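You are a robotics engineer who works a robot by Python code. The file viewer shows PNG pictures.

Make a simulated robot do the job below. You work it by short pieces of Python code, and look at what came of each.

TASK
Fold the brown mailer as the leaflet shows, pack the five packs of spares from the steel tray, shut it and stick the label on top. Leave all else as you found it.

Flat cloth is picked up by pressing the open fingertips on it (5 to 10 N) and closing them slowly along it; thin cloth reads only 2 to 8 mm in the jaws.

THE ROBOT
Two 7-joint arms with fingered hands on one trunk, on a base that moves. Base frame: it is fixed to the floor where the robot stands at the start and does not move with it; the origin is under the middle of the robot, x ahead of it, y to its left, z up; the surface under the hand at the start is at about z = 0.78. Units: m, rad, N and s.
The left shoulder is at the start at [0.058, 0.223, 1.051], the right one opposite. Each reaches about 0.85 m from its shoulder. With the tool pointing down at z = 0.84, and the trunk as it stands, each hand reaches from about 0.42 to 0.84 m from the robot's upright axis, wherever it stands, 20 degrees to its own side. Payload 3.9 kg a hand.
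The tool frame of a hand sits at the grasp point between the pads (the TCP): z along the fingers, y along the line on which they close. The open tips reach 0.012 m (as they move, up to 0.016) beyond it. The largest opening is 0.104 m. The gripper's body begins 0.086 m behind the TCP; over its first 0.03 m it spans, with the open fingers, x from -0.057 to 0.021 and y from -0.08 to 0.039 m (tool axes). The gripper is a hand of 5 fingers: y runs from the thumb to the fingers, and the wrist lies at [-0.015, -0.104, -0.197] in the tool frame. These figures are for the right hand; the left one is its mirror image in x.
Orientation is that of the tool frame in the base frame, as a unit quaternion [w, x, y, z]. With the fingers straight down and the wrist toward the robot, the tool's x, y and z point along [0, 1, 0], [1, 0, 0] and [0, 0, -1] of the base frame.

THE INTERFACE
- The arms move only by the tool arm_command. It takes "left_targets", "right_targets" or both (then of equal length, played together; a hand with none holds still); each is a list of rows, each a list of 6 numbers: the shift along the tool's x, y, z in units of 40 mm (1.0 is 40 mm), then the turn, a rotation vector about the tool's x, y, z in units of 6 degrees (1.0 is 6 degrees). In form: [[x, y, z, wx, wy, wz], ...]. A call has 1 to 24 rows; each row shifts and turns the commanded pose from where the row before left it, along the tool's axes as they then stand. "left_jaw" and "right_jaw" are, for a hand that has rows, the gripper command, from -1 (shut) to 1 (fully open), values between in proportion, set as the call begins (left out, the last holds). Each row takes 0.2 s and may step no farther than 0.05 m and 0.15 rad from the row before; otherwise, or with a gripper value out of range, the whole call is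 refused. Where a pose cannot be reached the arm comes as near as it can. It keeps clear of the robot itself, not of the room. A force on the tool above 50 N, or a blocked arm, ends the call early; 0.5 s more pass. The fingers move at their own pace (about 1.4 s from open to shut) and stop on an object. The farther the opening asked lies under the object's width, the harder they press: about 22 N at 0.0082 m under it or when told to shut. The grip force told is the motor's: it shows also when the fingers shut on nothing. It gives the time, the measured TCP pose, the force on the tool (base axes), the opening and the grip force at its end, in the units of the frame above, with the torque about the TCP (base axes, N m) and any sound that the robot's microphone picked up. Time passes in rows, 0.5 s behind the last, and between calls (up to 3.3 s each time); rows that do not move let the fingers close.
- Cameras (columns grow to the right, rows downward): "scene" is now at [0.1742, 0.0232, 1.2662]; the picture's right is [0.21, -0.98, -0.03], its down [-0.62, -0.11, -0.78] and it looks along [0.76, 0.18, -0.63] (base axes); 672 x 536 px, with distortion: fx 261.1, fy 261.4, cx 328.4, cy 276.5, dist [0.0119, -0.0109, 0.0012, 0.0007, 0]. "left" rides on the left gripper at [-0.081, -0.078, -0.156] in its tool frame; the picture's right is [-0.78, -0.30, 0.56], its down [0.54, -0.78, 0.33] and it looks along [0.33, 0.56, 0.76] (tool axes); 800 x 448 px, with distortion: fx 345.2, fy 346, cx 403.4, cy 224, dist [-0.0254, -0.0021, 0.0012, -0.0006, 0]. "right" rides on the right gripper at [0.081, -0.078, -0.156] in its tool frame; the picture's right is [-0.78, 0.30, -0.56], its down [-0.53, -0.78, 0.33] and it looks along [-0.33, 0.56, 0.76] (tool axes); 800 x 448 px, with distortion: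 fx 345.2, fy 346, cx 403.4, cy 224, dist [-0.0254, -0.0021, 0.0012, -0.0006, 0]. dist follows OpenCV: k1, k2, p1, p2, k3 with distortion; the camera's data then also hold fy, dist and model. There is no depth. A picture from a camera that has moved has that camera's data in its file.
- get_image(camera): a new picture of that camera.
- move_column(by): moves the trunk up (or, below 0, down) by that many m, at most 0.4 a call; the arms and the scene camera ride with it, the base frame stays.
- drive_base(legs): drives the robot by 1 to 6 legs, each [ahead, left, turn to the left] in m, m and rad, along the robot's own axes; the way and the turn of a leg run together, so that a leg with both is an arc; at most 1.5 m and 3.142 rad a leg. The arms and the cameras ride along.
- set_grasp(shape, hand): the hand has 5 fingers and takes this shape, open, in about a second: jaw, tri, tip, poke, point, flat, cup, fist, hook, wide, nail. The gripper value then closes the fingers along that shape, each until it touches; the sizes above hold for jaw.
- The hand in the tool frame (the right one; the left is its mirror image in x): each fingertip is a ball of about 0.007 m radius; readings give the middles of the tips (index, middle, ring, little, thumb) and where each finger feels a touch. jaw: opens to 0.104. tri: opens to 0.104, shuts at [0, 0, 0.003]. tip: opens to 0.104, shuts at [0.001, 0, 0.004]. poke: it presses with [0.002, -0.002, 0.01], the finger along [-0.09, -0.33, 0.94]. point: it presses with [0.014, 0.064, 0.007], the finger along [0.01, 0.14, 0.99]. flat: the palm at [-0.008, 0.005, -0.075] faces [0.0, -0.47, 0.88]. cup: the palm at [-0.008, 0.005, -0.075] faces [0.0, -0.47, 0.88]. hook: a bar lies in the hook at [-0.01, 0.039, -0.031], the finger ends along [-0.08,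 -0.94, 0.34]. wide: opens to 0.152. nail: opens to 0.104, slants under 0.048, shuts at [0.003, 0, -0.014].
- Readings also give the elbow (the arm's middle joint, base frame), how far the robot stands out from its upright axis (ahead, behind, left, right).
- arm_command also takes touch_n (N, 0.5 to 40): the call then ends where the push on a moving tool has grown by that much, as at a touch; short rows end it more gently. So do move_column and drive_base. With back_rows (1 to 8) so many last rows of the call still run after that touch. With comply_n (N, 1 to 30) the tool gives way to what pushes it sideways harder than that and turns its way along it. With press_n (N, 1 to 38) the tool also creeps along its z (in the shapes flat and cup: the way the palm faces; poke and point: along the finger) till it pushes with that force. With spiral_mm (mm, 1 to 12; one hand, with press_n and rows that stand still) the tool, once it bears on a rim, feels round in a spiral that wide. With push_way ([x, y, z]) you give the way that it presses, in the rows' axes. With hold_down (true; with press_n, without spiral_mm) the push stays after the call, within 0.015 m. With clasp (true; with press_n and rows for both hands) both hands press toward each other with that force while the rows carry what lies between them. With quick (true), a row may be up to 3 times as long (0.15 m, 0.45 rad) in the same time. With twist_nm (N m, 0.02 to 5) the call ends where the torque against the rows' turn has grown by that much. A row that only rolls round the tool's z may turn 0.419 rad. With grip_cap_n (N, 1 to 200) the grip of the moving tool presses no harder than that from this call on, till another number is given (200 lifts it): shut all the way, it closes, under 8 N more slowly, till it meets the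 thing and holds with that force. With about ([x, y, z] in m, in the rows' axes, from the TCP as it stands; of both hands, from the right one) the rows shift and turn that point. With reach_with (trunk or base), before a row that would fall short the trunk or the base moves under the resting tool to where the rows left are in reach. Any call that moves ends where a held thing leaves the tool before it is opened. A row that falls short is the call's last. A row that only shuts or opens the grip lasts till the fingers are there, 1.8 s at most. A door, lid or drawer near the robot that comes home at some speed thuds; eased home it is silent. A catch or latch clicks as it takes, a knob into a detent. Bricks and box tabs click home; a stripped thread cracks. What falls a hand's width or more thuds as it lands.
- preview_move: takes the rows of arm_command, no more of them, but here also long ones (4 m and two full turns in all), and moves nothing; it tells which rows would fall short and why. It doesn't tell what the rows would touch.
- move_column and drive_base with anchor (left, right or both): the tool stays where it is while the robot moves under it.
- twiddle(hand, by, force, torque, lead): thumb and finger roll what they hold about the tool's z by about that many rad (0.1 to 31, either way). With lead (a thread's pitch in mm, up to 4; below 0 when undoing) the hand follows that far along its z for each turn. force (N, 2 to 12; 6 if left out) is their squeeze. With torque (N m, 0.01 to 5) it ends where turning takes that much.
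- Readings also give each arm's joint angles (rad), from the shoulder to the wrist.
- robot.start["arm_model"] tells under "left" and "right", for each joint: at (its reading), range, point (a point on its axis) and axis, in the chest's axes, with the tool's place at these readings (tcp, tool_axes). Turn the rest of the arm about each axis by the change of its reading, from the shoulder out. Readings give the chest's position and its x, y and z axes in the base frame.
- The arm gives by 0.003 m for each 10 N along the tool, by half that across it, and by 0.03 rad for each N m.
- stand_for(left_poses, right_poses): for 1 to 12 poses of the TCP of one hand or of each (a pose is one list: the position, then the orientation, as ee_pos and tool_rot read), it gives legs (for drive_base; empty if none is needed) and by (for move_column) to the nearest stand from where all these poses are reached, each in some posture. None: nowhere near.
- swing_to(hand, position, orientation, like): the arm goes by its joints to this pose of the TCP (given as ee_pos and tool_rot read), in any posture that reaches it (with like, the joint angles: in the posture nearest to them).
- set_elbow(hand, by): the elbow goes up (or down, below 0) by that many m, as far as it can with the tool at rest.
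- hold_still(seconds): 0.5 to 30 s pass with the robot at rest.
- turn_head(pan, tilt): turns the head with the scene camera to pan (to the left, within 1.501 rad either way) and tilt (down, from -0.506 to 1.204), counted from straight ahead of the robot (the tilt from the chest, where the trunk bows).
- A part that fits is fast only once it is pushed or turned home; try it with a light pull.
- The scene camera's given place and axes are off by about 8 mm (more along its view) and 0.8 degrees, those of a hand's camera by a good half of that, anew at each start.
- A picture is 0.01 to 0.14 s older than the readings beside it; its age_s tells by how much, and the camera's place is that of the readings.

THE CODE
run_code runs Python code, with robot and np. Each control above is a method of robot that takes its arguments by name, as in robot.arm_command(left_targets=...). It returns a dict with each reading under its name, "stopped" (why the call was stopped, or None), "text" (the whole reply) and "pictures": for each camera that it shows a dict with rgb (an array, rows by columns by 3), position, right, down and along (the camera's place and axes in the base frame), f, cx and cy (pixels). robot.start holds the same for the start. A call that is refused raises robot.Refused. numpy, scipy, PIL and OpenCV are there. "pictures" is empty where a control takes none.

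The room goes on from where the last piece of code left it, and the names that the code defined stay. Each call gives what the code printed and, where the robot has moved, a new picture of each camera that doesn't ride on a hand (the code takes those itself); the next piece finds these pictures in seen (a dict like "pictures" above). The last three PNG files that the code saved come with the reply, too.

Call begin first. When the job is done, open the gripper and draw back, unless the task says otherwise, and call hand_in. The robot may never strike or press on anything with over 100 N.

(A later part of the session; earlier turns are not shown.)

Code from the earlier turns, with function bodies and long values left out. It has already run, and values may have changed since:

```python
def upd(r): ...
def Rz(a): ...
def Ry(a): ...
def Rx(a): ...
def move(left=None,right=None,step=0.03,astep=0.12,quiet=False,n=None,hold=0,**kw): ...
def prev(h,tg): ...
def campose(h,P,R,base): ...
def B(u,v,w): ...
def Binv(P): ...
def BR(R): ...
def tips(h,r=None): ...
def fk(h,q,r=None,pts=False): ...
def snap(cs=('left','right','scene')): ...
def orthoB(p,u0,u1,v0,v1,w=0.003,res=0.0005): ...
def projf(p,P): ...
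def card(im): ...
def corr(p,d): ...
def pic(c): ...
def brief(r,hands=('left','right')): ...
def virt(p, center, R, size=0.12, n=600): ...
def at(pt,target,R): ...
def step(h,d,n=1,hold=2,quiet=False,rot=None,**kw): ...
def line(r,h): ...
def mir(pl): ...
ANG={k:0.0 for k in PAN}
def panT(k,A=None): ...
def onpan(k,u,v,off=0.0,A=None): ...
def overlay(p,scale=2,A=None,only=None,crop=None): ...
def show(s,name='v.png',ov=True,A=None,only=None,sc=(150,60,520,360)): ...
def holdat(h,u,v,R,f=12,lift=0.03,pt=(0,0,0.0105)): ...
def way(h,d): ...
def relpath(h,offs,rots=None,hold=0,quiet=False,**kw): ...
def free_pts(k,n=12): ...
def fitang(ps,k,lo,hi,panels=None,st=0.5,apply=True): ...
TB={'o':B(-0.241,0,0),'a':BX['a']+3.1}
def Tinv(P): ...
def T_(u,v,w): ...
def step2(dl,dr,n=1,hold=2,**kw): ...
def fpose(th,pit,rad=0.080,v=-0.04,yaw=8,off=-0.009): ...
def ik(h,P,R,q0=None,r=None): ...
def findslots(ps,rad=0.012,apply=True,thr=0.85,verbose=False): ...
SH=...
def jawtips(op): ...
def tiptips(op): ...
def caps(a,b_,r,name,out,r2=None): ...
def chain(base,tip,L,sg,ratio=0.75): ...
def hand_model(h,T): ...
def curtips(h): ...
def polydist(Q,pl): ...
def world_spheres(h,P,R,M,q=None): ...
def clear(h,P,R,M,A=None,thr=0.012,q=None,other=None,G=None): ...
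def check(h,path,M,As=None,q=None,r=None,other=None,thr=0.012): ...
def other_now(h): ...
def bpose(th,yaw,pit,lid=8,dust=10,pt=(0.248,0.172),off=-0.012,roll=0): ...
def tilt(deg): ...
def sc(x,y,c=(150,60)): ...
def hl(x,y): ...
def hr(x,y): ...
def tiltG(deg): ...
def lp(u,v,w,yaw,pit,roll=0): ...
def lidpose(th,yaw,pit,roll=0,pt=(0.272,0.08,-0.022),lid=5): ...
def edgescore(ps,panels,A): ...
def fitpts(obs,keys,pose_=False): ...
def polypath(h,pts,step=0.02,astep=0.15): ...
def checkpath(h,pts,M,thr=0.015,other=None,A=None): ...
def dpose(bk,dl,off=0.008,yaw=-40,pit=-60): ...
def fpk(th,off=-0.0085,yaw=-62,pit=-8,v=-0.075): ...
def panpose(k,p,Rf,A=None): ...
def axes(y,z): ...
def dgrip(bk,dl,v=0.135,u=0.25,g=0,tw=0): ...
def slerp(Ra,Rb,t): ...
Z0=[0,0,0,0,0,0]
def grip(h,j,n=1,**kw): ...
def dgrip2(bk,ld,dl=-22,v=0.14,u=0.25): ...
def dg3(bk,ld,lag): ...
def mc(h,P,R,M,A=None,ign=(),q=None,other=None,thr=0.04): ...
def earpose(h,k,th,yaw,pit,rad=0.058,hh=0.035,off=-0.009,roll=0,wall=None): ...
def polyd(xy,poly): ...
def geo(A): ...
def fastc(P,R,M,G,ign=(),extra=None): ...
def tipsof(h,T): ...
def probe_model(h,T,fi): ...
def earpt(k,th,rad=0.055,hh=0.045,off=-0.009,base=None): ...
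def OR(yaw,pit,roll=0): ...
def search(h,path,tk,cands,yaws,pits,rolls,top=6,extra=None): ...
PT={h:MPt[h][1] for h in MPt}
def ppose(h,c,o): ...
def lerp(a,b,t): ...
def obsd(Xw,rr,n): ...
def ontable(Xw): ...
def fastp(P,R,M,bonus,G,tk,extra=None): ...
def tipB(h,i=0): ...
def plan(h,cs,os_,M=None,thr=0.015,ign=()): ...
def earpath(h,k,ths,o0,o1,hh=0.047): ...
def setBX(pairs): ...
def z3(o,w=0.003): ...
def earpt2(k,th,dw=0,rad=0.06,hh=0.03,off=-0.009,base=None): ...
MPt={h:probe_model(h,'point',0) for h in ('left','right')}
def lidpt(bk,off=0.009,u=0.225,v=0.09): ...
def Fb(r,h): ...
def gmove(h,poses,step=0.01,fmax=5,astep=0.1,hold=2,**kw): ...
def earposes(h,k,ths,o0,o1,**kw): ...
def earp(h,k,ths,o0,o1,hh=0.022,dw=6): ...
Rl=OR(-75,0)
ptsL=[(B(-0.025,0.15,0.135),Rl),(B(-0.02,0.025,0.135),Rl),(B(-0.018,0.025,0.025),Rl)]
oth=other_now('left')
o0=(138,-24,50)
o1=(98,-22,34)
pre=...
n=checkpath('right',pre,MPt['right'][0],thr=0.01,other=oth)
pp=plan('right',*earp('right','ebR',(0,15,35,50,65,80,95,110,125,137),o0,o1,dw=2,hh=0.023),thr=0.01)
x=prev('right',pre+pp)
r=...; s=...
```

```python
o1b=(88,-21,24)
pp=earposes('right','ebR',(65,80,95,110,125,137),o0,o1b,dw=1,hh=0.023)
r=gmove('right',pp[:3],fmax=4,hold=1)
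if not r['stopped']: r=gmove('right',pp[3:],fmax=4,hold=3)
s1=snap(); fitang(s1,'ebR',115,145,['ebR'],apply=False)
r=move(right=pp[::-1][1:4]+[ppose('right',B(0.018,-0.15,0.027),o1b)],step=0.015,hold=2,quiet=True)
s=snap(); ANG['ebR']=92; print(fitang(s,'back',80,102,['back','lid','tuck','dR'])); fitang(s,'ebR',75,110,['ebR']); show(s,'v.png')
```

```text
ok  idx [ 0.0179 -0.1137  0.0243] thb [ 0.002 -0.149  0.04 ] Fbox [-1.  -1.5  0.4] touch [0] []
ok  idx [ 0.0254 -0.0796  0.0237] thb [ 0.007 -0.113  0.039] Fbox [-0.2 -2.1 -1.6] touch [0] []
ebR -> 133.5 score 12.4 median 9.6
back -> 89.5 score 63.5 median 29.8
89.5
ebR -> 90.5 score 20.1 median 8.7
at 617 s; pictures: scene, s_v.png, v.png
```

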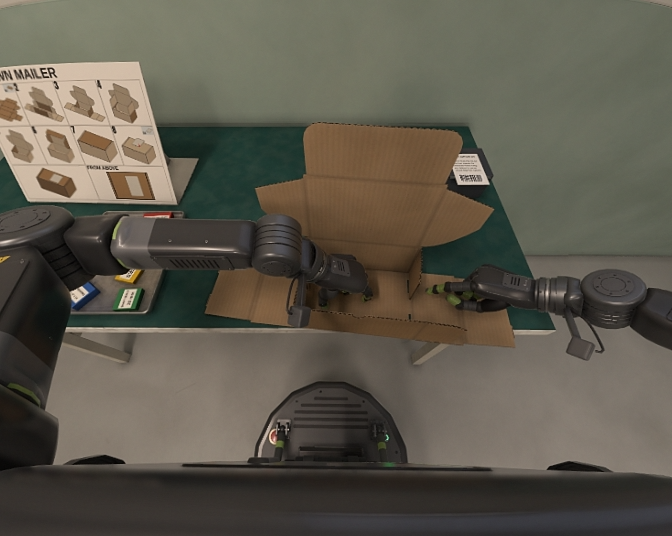

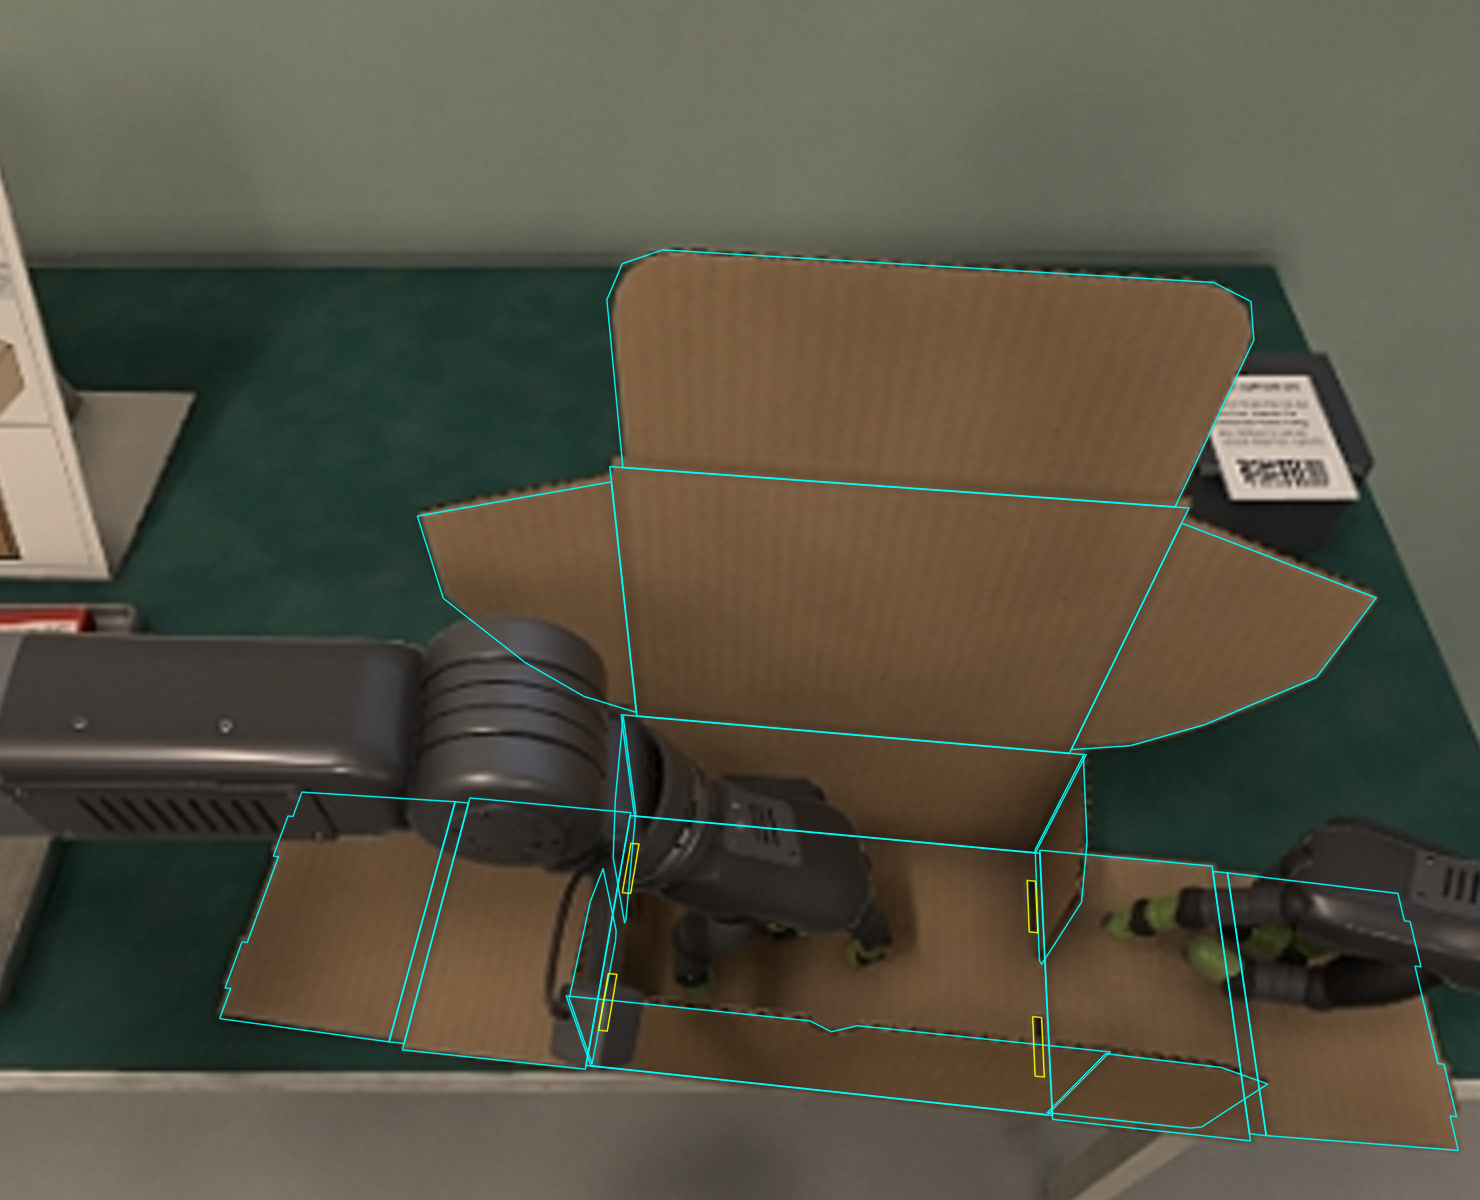

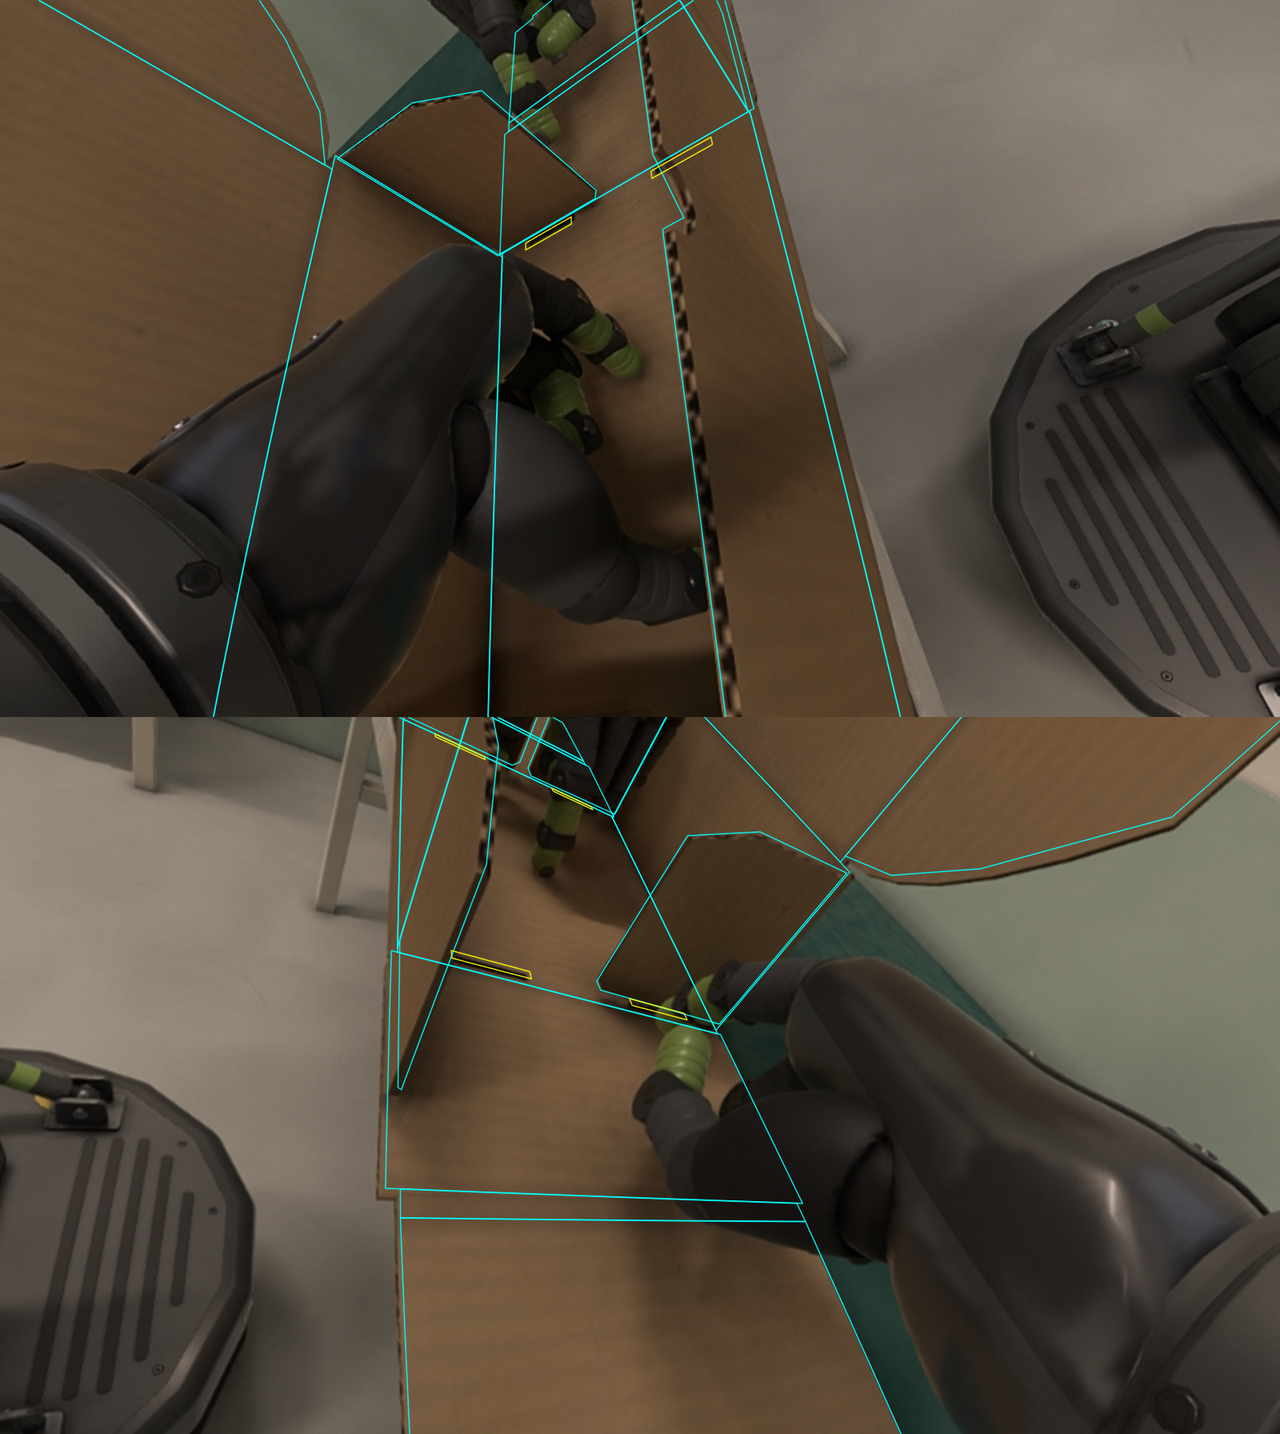

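```python
pp=earposes('right','ebR',(95,110,125,135,141),o0,o1b,dw=1,hh=0.023)
r=move(right=pp[:2],step=0.012,hold=0,quiet=True)
r=gmove('right',pp[2:],fmax=4,hold=3)
r=move(right=pp[::-1][1:]+[ppose('right',B(0.018,-0.15,0.027),o1b)],step=0.015,hold=1,quiet=True)
ANG['ebR']=94
o0=(50,-20,-5); o1=(85,-20,10)
pre=[ppose('right',B(0.005,-0.22,0.04),o1b),ppose('right',B(-0.06,-0.235,0.04),(70,-20,8)),ppose('right',B(-0.108,-0.215,0.035),o0),ppose('right',B(-0.102,-0.174,0.025),o0)]
n=checkpath('right',pre,MPt['right'][0],thr=0.01,other=oth)
pp=plan('right',*earp('right','efR',(0,15,35,50,65,80,95,110,125,135,141),o0,o1,dw=1,hh=0.024),thr=0.01)
x=prev('right',pre+pp)
if n==0 and 'every row' in x['text']:
    r=move(right=pre,step=0.02,hold=2,quiet=True); print(r['stopped'],tipB('right'))
    r=gmove('right',pp[:4],fmax=4)
    s=snap(); show(s,'v.png',A=dict(ANG,efR=50))
```

```text
ok  idx [ 0.0279 -0.0724  0.0254] thb [ 0.011 -0.106  0.041] Fbox [-1.6 -3.2  1.1] touch [0] []
path checked, 0 remarks; end q [ 1.41  1.99 -2.29  2.42  2.83 -0.16 -2.15]
[-0.085 -0.173  0.026]  [ 1.5  2.  -2.3  2.4  2.6 -0.2 -1.9] index3/efR:-1 index2/efR:3
[-0.069 -0.172  0.026]  [ 1.5  1.9 -2.3  2.4  2.6 -0.1 -1.8] index3/efR:-2 index2/efR:4
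[-0.05  -0.166  0.026]  [ 1.5  1.8 -2.2  2.4  2.6 -0.1 -1.8] index3/efR:-3 index2/efR:5
[-0.038 -0.157  0.026]  [ 1.4  1.7 -2.1  2.3  2.6 -0.2 -1.7] index3/efR:-3 index2/efR:5
[-0.029 -0.145  0.026]  [ 1.4  1.7 -2.1  2.2  2.5 -0.2 -1.6] index3/efR:-3 index2/efR:5
[-0.023 -0.132  0.026]  [ 1.4  1.6 -2.1  2.2  2.5 -0.3 -1.6] index3/efR:-3 index2/efR:5
[-0.019 -0.118  0.026]  [ 1.5  1.5 -2.1  2.1  2.5 -0.4 -1.5] index3/efR:-3 index2/efR:5
[-0.017 -0.102  0.025]  [ 1.5  1.4 -2.1  2.1  2.5 -0.4 -1.5] index3/efR:-3 index2/efR:5
[-0.02  -0.086  0.026]  [ 1.5  1.4 -2.1  2.2  2.4 -0.3 -1.4] index3/efR:-2 index2/efR:4
[-0.025 -0.077  0.026]  [ 1.5  1.4 -2.1  2.2  2.4 -0.3 -1.4] index3/efR:-2 index2/efR:3
[-0.029 -0.071  0.026]  [ 1.5  1.4 -2.1  2.2  2.4 -0.3 -1.4] index3/efR:-1 index2/efR:3 thumb3/efR:10
every row is in reach
right fingertips at the last pose, as now bent (base frame): [[0.328, 0.132, 0.806], [0.307, 0.046, 0.835], [0.318, 0.034, 0.839], [0.328, 0.027, 0.842], [0.305, 0.1, 0.821]]
None [-0.10125413 -0.17461311  0.02465619]
ok  idx [-0.0381 -0.1586  0.0256] thb [-0.062 -0.189  0.041] Fbox [ 0.7 -2.  -0.8] touch [0] []
at 630 s; pictures: scene, s_v.png, v.png
```

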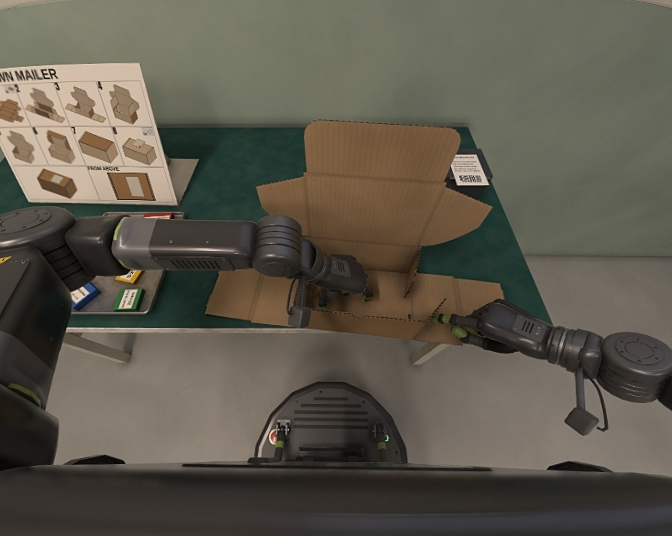

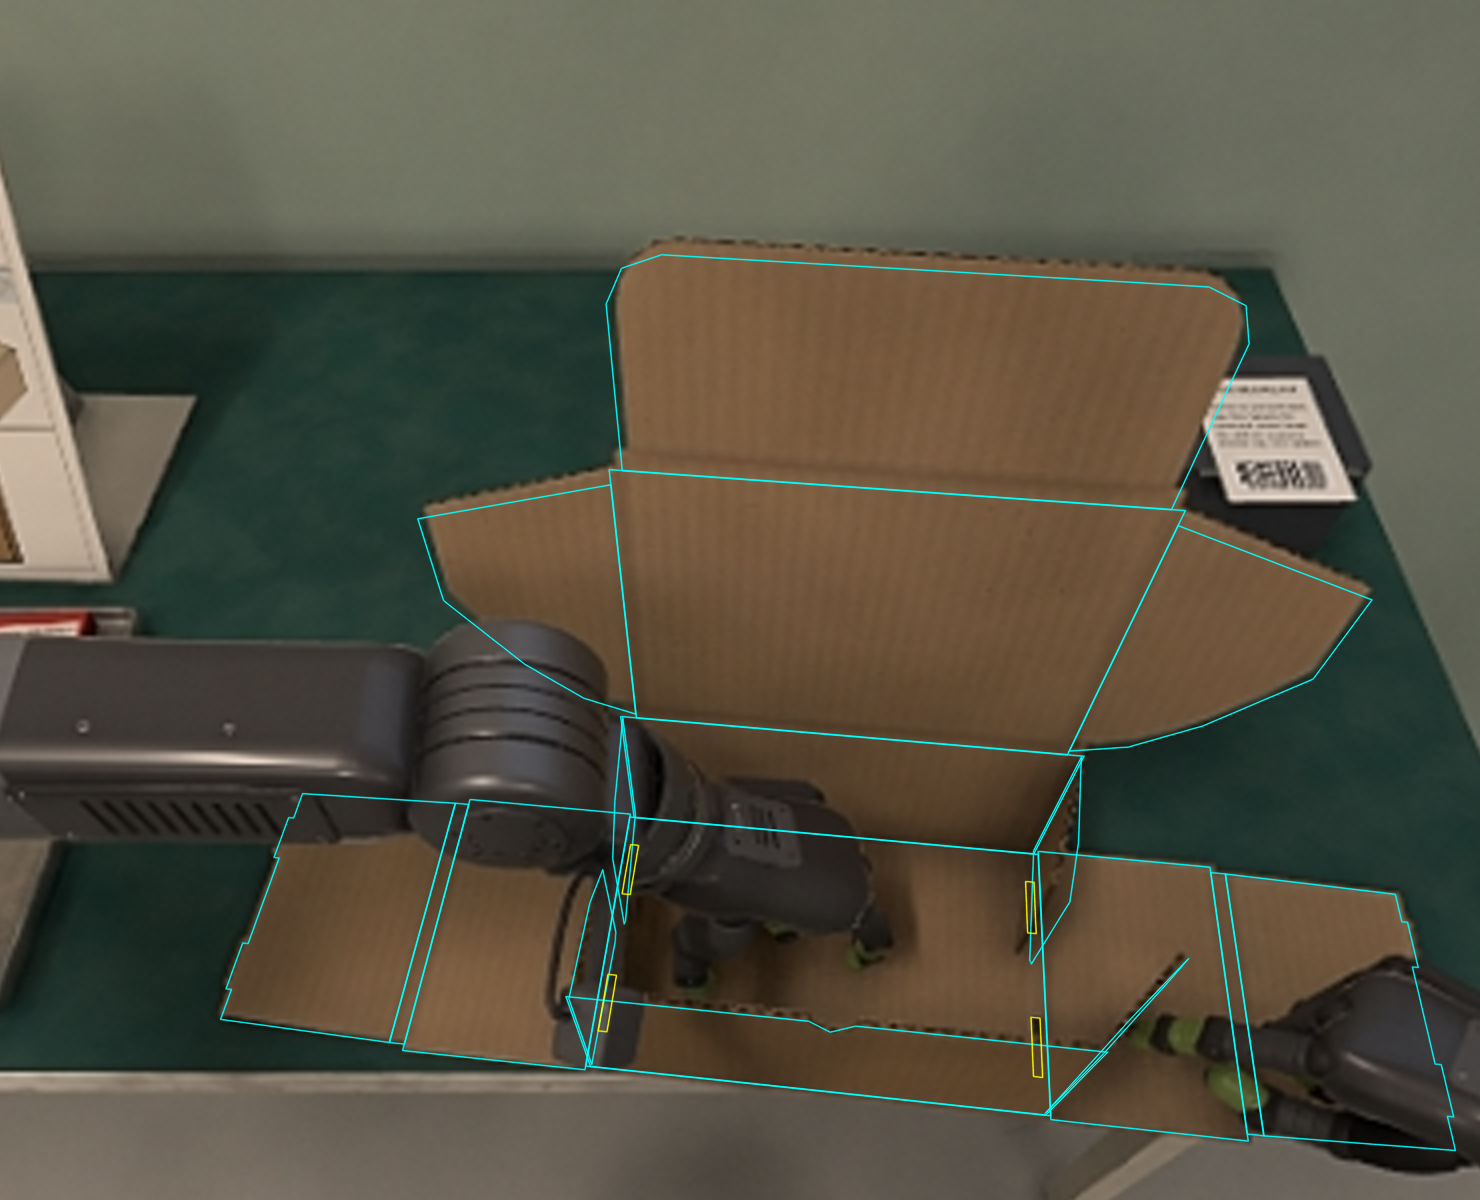

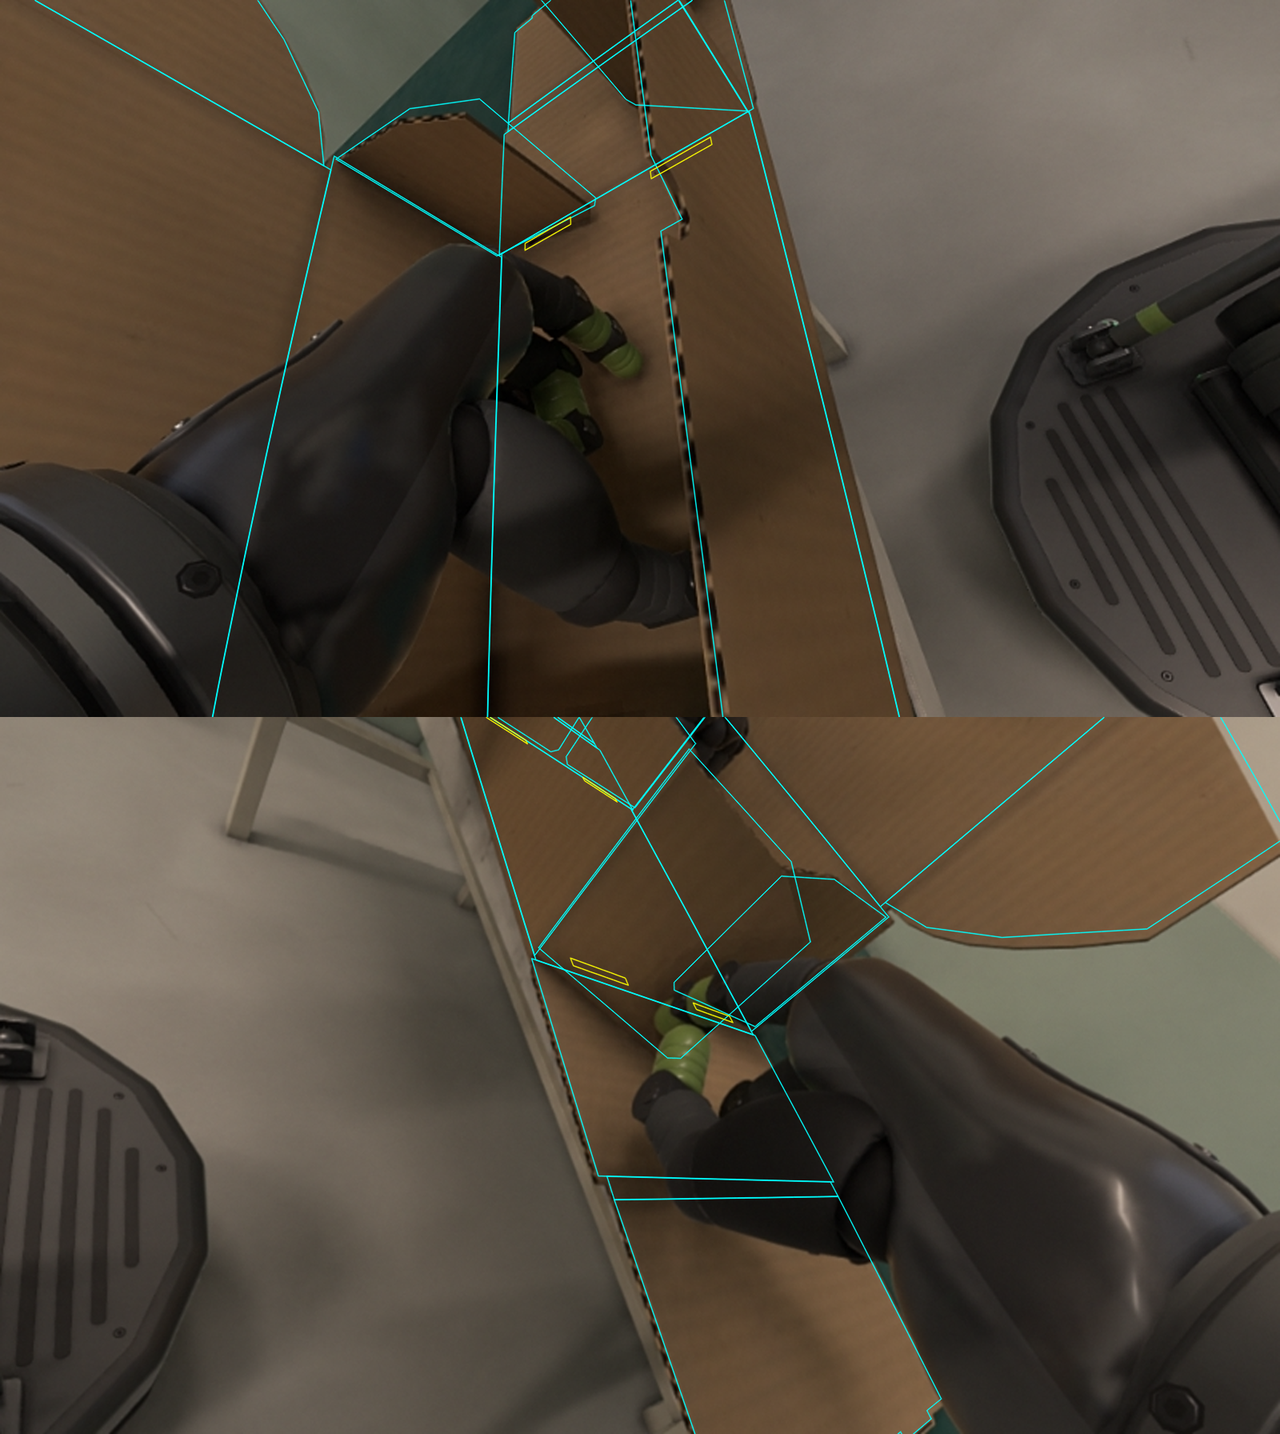

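```python
pp=earposes('right','efR',(65,80,95,110,125,138),o0,o1,dw=1,hh=0.024)
r=gmove('right',pp[:3],fmax=4,hold=1)
if not r['stopped']: r=gmove('right',pp[3:],fmax=4,hold=3)
r=move(right=pp[::-1][1:4]+[ppose('right',B(-0.02,-0.16,0.03),o1)],step=0.015,hold=2,quiet=True)
s=snap(); ANG['efR']=92; ANG['ebR']=100
fitang(s,'back',80,102,['back','lid','tuck','dR']); fitang(s,'ebR',85,110,['ebR']); fitang(s,'efR',75,110,['efR']); show(s,'v.png')
```

```text
ok  idx [-0.0176 -0.1165  0.0251] thb [-0.033 -0.152  0.04 ] Fbox [ 0.1 -1.5  0. ] touch [0] []
ok  idx [-0.0274 -0.0754  0.0269] thb [-0.04  -0.112  0.042] Fbox [ 0.9 -0.8  0. ] touch [0] []
back -> 88.0 score 62.3 median 29.6
ebR -> 99.5 score 17.2 median 10.1
efR -> 90.5 score 11.2 median 7.1
at 638 s; pictures: scene, s_v.png, v.png
```

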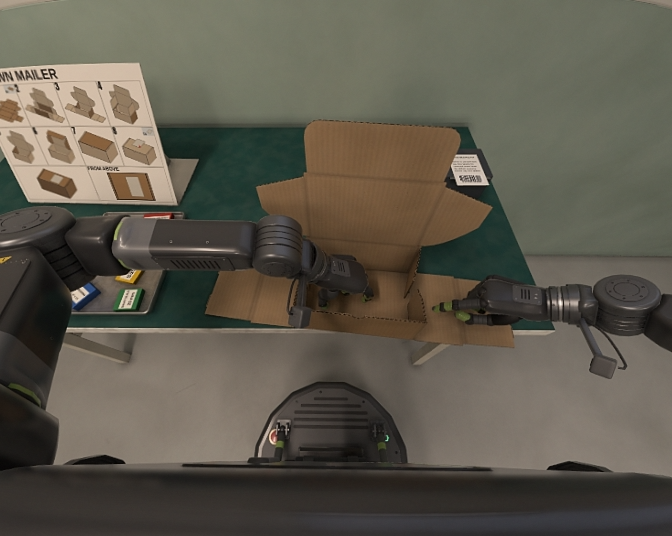

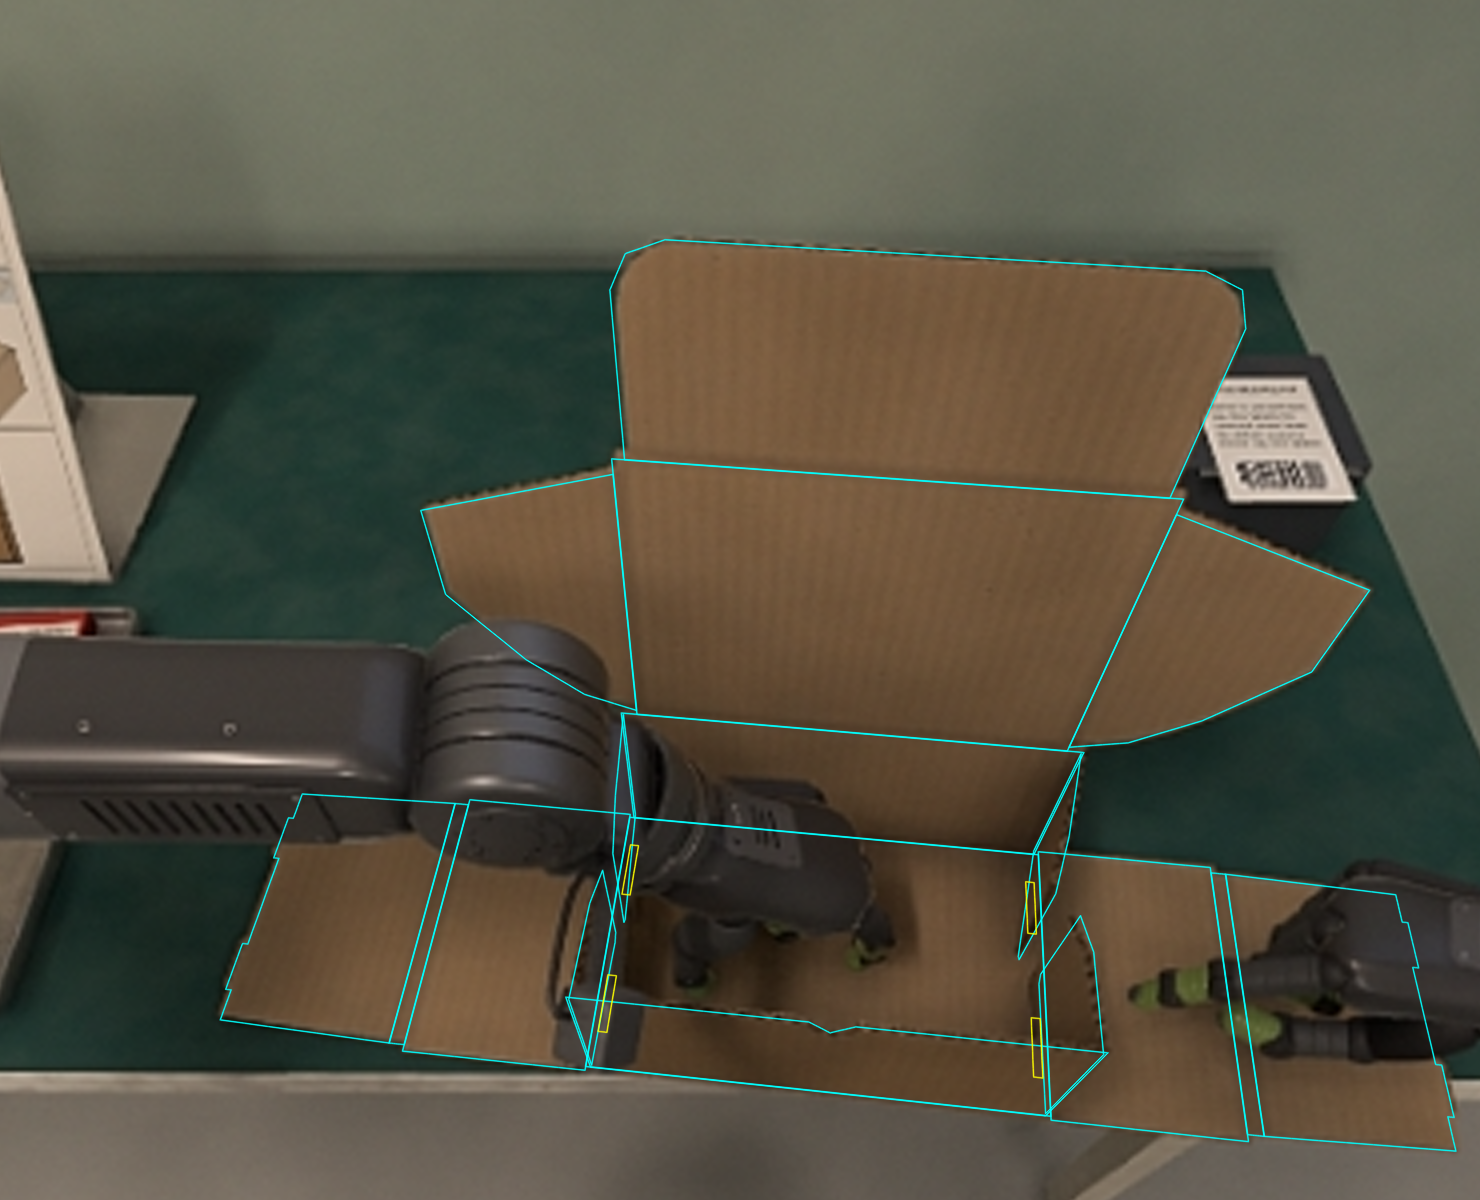

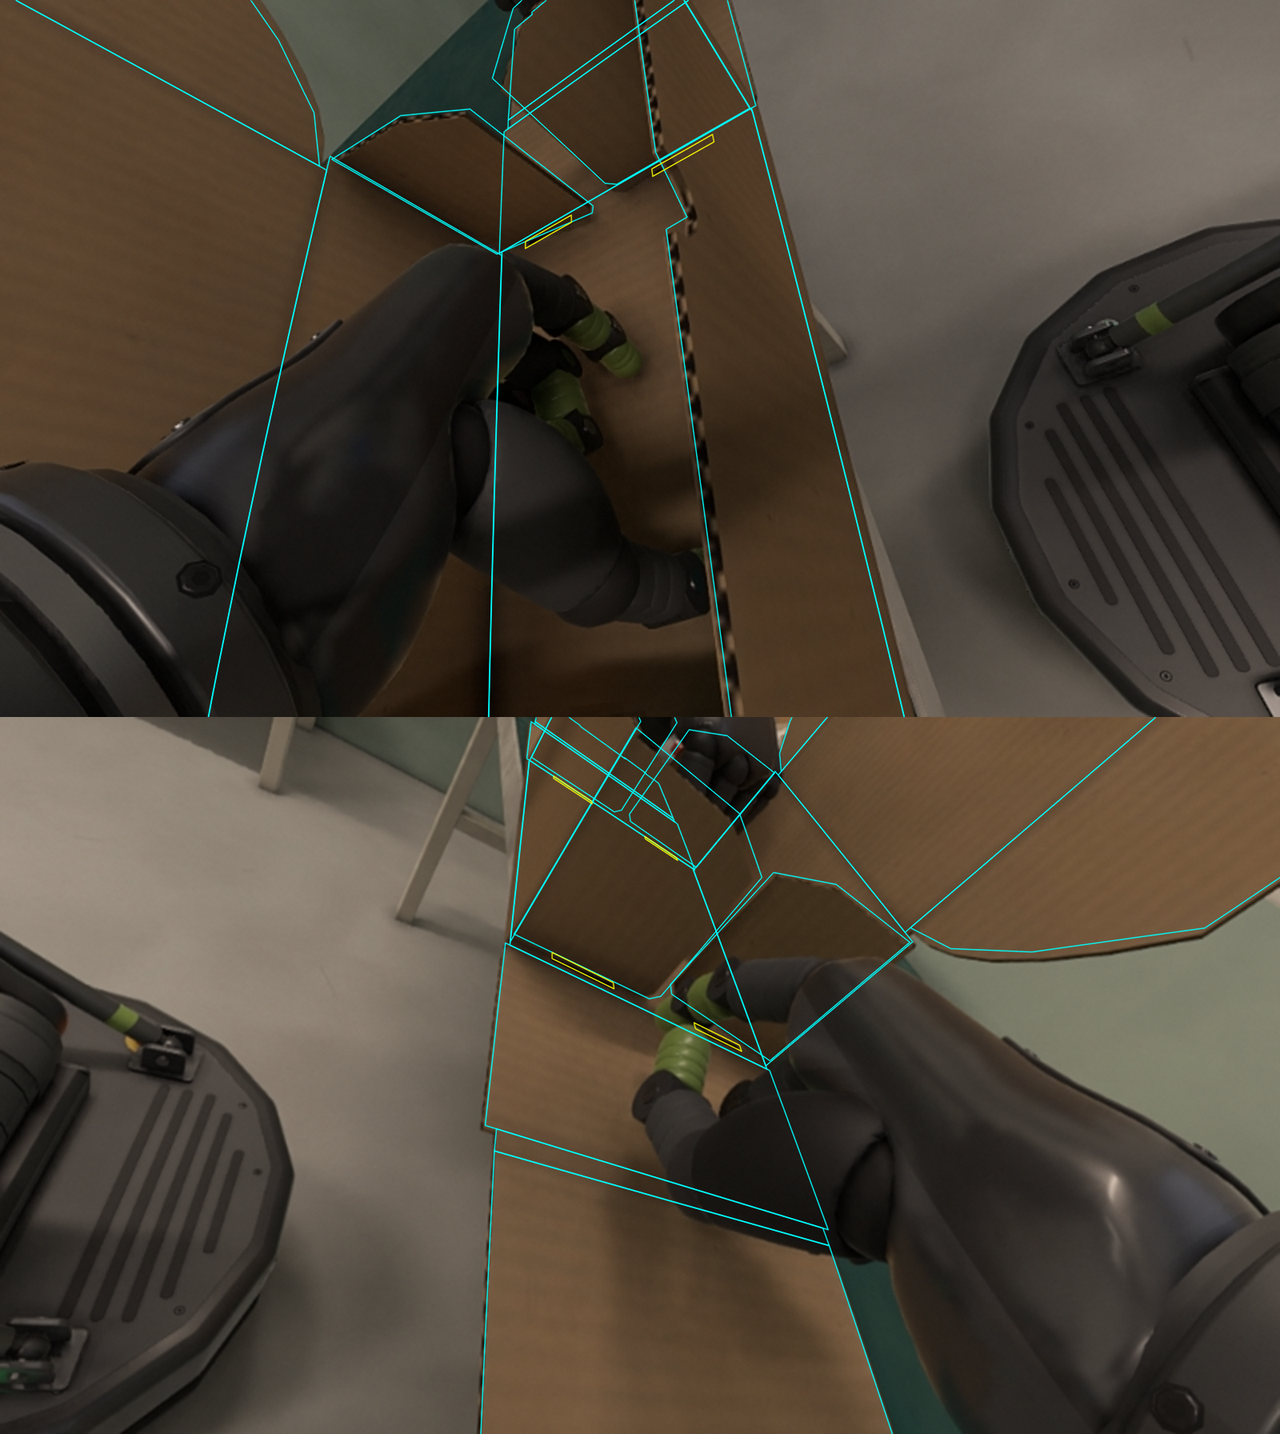

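```python
ANG['efR']=93; ANG['ebR']=101; ANG['back']=87.5
def sidept(sd,th,u=-0.06,r=0.082,off=-0.009,base=None):
    A=dict(base or ANG); A['o'+sd]=th; sv=1 if sd=='L' else -1
    return B(*onpan('o'+sd,u,sv*(0.1175+r),off,A)),A
print(np.round(Tinv(sidept('R',0)[0]),4), np.round(Tinv(B(-0.0775,-0.2,0)),4))
SH['pointR']=r['right_fingertips']
MPt['right']=probe_model('right','pointR',0); PT['right']=MPt['right'][1]
oth=other_now('left')
for ths in ((0,10,25,45),(45,65,88)):
    path=[sidept('R',th,u=np.interp(th,[0,10,45],[-0.064,-0.062,-0.05])) for th in ths]
    if ths[0]==0: path=[(B(-0.10,-0.2,-0.012),dict(ANG))]+path
    print(ths)
    search('right',path,['oR','table'],[('pointR',0)],range(0,106,15),(-30,-45,-60,-75,-90,-105),(-60,-30,0,30,60,90),top=8,extra=oth)
```

```text
[-0.0115 -0.2521 -0.007 ] [-0.0289 -0.2508  0.    ]
(0, 10, 25, 45)
pointR 0 (np.float64(6.8), 15, -105, 30, 'thumb2/table@4')
pointR 0 (np.float64(6.8), 0, -90, 0, 'index3/sR@2')
pointR 0 (np.float64(6.8), 0, -105, -60, 'index3/sR@2')
pointR 0 (np.float64(6.5), 0, -90, -30, 'index3/sR@1')
pointR 0 (np.float64(6.1), 30, -105, 30, 'index3/sR@1')
pointR 0 (np.float64(5.8), 15, -90, 30, 'index3/sR@1')
pointR 0 (np.float64(5.5), 15, -105, -60, 'index3/sR@1')
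pointR 0 (np.float64(5.4), 0, -90, -60, 'index2/sR@3')
(45, 65, 88)
pointR 0 (np.float64(6.3), 60, -90, 90, 'index3/sR@0')
pointR 0 (np.float64(6.3), 15, -90, -60, 'index3/efR@2')
pointR 0 (np.float64(6.3), 15, -105, -60, 'index3/efR@2')
pointR 0 (np.float64(6.3), 0, -90, -30, 'index3/efR@2')
pointR 0 (np.float64(6.3), 0, -90, -60, 'index3/efR@2')
pointR 0 (np.float64(6.3), 0, -105, -60, 'index3/efR@2')
pointR 0 (np.float64(5.1), 60, -75, 60, 'index3/sR@0')
pointR 0 (np.float64(4.7), 45, -105, 90, 'thumb3/oR@2')
at 638 s; pictures: none, as the robot has not moved
```

```python
def inpt(sd,c1,c2,c3,u=-0.06,r=0.065,off=-0.009,base=None):
    A=dict(base or ANG); A['o'+sd]=c1; A['s'+sd]=c2; A['i'+sd]=c3; sv=1 if sd=='L' else -1
    return B(*onpan('i'+sd,u,sv*(0.221+r),off,A)),A
path=[(B(-0.10,-0.29,-0.012),dict(ANG)),inpt('R',0,0,0,u=-0.058),inpt('R',8,4,4,u=-0.056),inpt('R',20,8,8,u=-0.045),inpt('R',40,15,15,u=-0.04)]
print(np.round(Tinv(path[1][0]),4))
search('right',path,['iR','table'],[('pointR',0)],range(0,106,15),(-45,-60,-75,-90,-105),(-60,-30,0,30,60,90),top=20,extra=oth)
```

```text
[-0.0182 -0.3383 -0.007 ]
pointR 0 (np.float64(14.0), 15, -105, -60, 'index2/iR@1')
pointR 0 (np.float64(12.9), 0, -105, -60, 'index2/iR@4')
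pointR 0 (np.float64(10.2), 0, -90, -60, 'index2/iR@1')
pointR 0 (np.float64(9.8), 15, -90, -60, 'index2/iR@1')
pointR 0 (np.float64(4.8), 0, -75, -60, 'index2/iR@3')
at 638 s; pictures: none, as the robot has not moved
```

```python
search('right',path,['iR','table'],[('jaw',4),('tip',4)],range(0,106,15),(-30,-45,-60,-75,-90,-105),(-60,-30,0,30,60),top=10,extra=oth)
print('outer')
path2=[(B(-0.10,-0.2,-0.012),dict(ANG))]+[sidept('R',th,u=np.interp(th,[0,10,45],[-0.064,-0.062,-0.05])) for th in (0,10,25,45)]
search('right',path2,['oR','sR','iR','table'],[('jaw',4),('tip',4)],range(0,106,15),(-30,-45,-60,-75,-90,-105),(-60,-30,0,30,60),top=10,extra=oth)
```

```text
jaw 4 (np.float64(3.3), 0, -90, 60, 'thumb2/iR@3')
jaw 4 (np.float64(2.8), 105, -30, 30, 'thumb2/iR@4')
jaw 4 (np.float64(2.8), 75, -30, 0, 'thumb2/iR@4')
jaw 4 (np.float64(2.6), 105, -30, 0, 'thumb2/iR@3')
jaw 4 (np.float64(2.6), 75, -30, 30, 'thumb2/iR@3')
tip 4 (np.float64(4.2), 0, -90, 60, 'thumb2/iR@3')
tip 4 (np.float64(2.5), 60, -30, 0, 'thumb2/iR@3')
outer
jaw 4 (np.float64(6.0), 15, -105, -60, 'index3/front@4')
at 638 s; pictures: none, as the robot has not moved
```

```python
def probe_model(h,T,fi,full=False):
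    n,C,rr=hand_model(h,T); t=tipsof(h,T)[fi]
    nm=['index','middle','ring','little','thumb'][fi]
    d=np.linalg.norm(C-t,axis=1)
    bonus=np.where(np.char.startswith(n,nm),np.maximum(0,0.016-0.3*d),0)
    if FULLB: bonus=np.where(np.char.startswith(n,nm)&(d<0.06),0.016,bonus)
    return (n,C,rr),t,bonus
FULLB=True
search('right',path,['iR'],[('jaw',4),('pointR',0)],range(0,106,15),(-30,-45,-60,-75,-90,-105),(-60,-30,0,30,60),top=12,extra=oth)
FULLB=False
```

```text
jaw 4 (np.float64(9.7), 0, -90, 60, 'thumb3/table@1')
jaw 4 (np.float64(9.7), 0, -105, -60, 'thumb3/table@1')
pointR 0 (np.float64(11.0), 15, -90, -60, 'index3/table@1')
pointR 0 (np.float64(11.0), 15, -105, -60, 'index3/table@1')
pointR 0 (np.float64(11.0), 0, -75, -60, 'index3/table@1')
pointR 0 (np.float64(11.0), 0, -90, -60, 'index3/table@1')
pointR 0 (np.float64(11.0), 0, -105, -60, 'index3/table@1')
at 638 s; pictures: none, as the robot has not moved
```

```python
def search(h,path,tk,cands,yaws,pits,rolls,top=6,extra=None,shift=(0,0,0),N=60):
    Gs=[geo(A) for c,A in path]; sh=Rz(TB['a'])@np.array(shift,float)
    for (T,fi) in cands:
        M,t,bo=probe_model(h,T,fi); res=[]
        for yaw in yaws:
            for pit in pits:
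                for ro in rolls:
                    R=OR(yaw,pit,ro); w=(9,'')
                    for i,((c,A),G) in enumerate(zip(path,Gs)):
                        m=fastp(c-R@t,R,M,bo,G,tk,extra)
                        if m[0]<w[0]: w=(m[0],m[1]+'@%d'%i)
                        if w[0]<-0.002: break
                    res.append((float(round(w[0]*1000,1)),yaw,pit,ro,str(w[1])))
        res.sort(reverse=True); k=0; bad=0
        for x in res[:N]:
            R=OR(*x[1:4]); q=None; e=0; qs=[]
            for c,A in (path[0],path[-1]):
                q,e1,e2=ik(h,c-R@t-sh,R,q); e=max(e,e1+0.1*e2); qs.append(np.round(q,1))
            if e<0.002:
                print(T if isinstance(T,str) else 'custom',fi,x,qs[0],qs[1]); k+=1
                if k>=top: break
            else: bad+=1
        print('  (ik failures',bad,')')
FULLB=True
for sh in ((0,0,0),(-0.12,0,0)):
    print(sh)
    search('right',path,['iR'],[('jaw',4),('pointR',0)],range(0,106,15),(-45,-60,-75,-90),(-60,-30,0,30,60),top=7,extra=oth,shift=sh)
FULLB=False
print({k:[j['range'] for j in robot.start['arm_model']['right']['joints']] if k=='right' else '' for k in ['right']} if 'joints' in robot.start['arm_model']['right'] else robot.start['arm_model']['right'])
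```

```text
(0, 0, 0)
jaw 4 (9.7, 0, -90, 60, 'thumb3/table@1') [-0.5  1.  -0.9  2.   1.5  2.   0.2] [-0.3  1.  -0.8  2.5  1.5  1.9 -0.4]
jaw 4 (6.4, 105, -45, -60, 'thumb2/iR@3') [ 0.7  1.5 -1.3  1.8  2.4 -1.6 -3. ] [ 1.   1.4 -1.1  2.   2.6 -1.7 -2.5]
jaw 4 (6.3, 105, -45, -30, 'thumb2/iR@3') [ 1.3  1.5 -2.   1.8  2.7 -1.5 -2.7] [ 1.5  1.5 -1.7  2.   2.8 -1.5 -2.2]
jaw 4 (6.3, 90, -45, -30, 'thumb2/iR@3') [ 1.3  1.6 -2.1  1.9  2.8 -1.3 -2.7] [ 2.3  1.6 -2.5  2.1  2.8 -1.3 -2.1]
  (ik failures 56 )
pointR 0 (11.0, 15, -90, -60, 'index3/table@1') [ 0.7  1.3 -2.3  1.4  1.   1.9 -1.3] [ 0.9  1.7 -2.   2.   0.9  1.4 -1.2]
pointR 0 (11.0, 0, -75, -60, 'index3/table@1') [ 0.7  1.4 -2.3  1.8  1.2  1.7 -1.4] [ 0.8  1.8 -2.   2.3  1.1  1.2 -1.4]
pointR 0 (11.0, 0, -90, -60, 'index3/table@1') [ 0.5  1.2 -2.2  1.6  1.1  1.9 -1.5] [ 0.7  1.6 -2.   2.2  1.1  1.4 -1.5]
pointR 0 (6.2, 30, -60, -60, 'thumb3/iR@1') [ 2.4  2.5 -2.5  1.7  2.4 -1.4 -2.7] [ 2.4  2.4 -2.4  2.1  2.4 -1.1 -2.3]
  (ik failures 56 )
(-0.12, 0, 0)
jaw 4 (9.7, 30, -90, -60, 'thumb3/table@1') [ 1.1  1.3 -2.3  1.7  0.8  1.5 -1.1] [ 1.4  1.5 -2.1  2.1  0.8  1.  -0.9]
jaw 4 (9.7, 15, -90, 60, 'thumb3/table@1') [ 0.5  1.1 -1.7  1.9  1.9  1.9  0.4] [ 0.7  1.2 -1.6  2.3  2.   1.8 -0.1]
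jaw 4 (9.7, 15, -90, 0, 'thumb3/table@1') [ 0.7  1.2 -2.   1.8  1.3  1.9 -0.6] [ 0.9  1.3 -1.8  2.2  1.5  1.5 -0.8]
jaw 4 (9.7, 15, -90, -60, 'thumb3/table@1') [ 0.9  1.3 -2.2  1.8  1.   1.4 -1.4] [ 1.2  1.5 -2.   2.2  1.2  0.9 -1.4]
jaw 4 (9.7, 0, -90, 60, 'thumb3/table@1') [ 0.2  1.  -1.3  1.9  1.9  2.   0.1] [ 0.4  1.  -1.2  2.3  1.9  1.9 -0.4]
jaw 4 (9.7, 0, -90, 30, 'thumb3/table@1') [ 0.2  1.  -1.4  1.8  1.6  2.  -0.3] [ 0.4  1.1 -1.3  2.2  1.7  1.8 -0.8]
jaw 4 (9.4, 0, -90, 0, 'thumb2/iR@4') [ 0.5  1.1 -1.8  1.8  1.4  2.  -0.8] [ 0.8  1.2 -1.6  2.2  1.6  1.7 -1.1]
  (ik failures 11 )
pointR 0 (11.0, 15, -90, -60, 'index3/table@1') [ 0.9  1.2 -2.2  1.3  1.1  1.7 -1.1] [ 1.2  1.5 -2.   1.9  1.   1.2 -1. ]
pointR 0 (11.0, 0, -75, -30, 'index3/table@1') [ 0.6  1.2 -2.   1.6  1.5  1.7 -0.9] [ 0.8  1.4 -1.9  2.1  1.5  1.4 -1.2]
pointR 0 (11.0, 0, -75, -60, 'index3/table@1') [ 0.9  1.4 -2.2  1.7  1.3  1.4 -1.2] [ 1.1  1.7 -1.9  2.2  1.4  0.9 -1.3]
pointR 0 (11.0, 0, -90, -30, 'index3/table@1') [ 0.6  1.  -2.   1.3  1.4  2.  -0.9] [ 0.8  1.2 -1.9  1.9  1.4  1.6 -1.2]
pointR 0 (11.0, 0, -90, -60, 'index3/table@1') [ 0.7  1.2 -2.1  1.5  1.3  1.7 -1.3] [ 1.   1.5 -1.9  2.   1.3  1.2 -1.4]
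pointR 0 (8.6, 15, -60, 0, 'index2/iR@1') [ 0.6  1.2 -2.1  1.8  1.6  1.6 -0.5] [ 0.9  1.4 -1.9  2.3  1.7  1.3 -0.8]
pointR 0 (8.0, 0, -60, -30, 'index2/iR@2') [ 0.7  1.3 -2.1  1.8  1.5  1.5 -0.9] [ 1.   1.6 -1.9  2.3  1.8  1.1 -1.2]
  (ik failures 22 )
{'at': [1.8134, 0.38415, -1.19119, 2.09317, -1.98025, 1.93557, -1.61146], 'range': [[-1.15192, 2.96706], [-0.40143, 2.56563], [-2.56563, 2.56563], [0.03491, 2.51327], [-2.86234, 2.86234], [-2.00713, 2.00713], [-3.00197, 3.00197]], 'point': [[0.0389, -0.1552, 0.0002], [0.0389, -0.2247, 0.0001], [0.1273, -0.2616, 0.0221], [0.3386, -0.3304, 0.0821], [0.3341, -0.238, 0.117], [0.286, -0.0462, 0.1734], [0.326, -0.0461, 0.1356]], 'axis': [[0.0003, -1.0, -0.0016], [0.2413, 0.0016, -0.9705], [0.8998, -0.3749, 0.2231], [-0.3588, -0.345, 0.8673], [-0.2338, 0.9328, 0.2743], [-0.6862, 0.0416, -0.7262], [0.7269, 0.0017, -0.6867]], 'slides': [False, False, False, False, False, False, False], 'tcp': [0.422, -0.0308, -0.0036], 'tool_axes': [[-0.0006, 1.0, 0.0019], [0.9859, 0.0003, 0.1673], [0.1673, 0.002, -0.9859]]}
at 638 s; pictures: none, as the robot has not moved
```

```python
r=move(right=[ppose('right',B(-0.02,-0.22,0.08),o1),ppose('right',B(-0.02,-0.24,0.14),(75,-25,5))],step=0.025,hold=0,quiet=True)
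r=step('left',(0,0,0.012),n=2,hold=0,quiet=True)
r=move(left=[(B(-0.018,0.03,0.15),Rl)],step=0.03,hold=1,quiet=True)
r=robot.set_grasp(shape='poke',hand='left'); upd(r)
r=robot.drive_base(legs=[[-0.10,0,0]]); upd(r); print(r['stopped'],r['robot x, y, heading']); line(r,'left'); line(r,'right')
s=snap(); findslots(s,rad=0.006,thr=0.9,apply=False); show(s,'v.png',sc=(150,40,520,340))
```

```text
None [-0.0609, 0.3232, -0.173]
l tcp [-0.1204  0.0187  0.15  ] idx [-0.1222  0.0173  0.1474] thb [-0.1268  0.0199  0.1911] F [-0.7 -0.5 -0.5]  {'stops so far': '1, the hardest at 52 N'}
r tcp [-0.1262 -0.3055  0.1152] idx [-0.1196 -0.2474  0.142 ] thb [-0.1362 -0.2837  0.1533] F [-0.  -0.3  0. ]  {'stops so far': '1, the hardest at 52 N'}
too few slots [] []
at 646 s; pictures: scene, s_v.png, v.png
```

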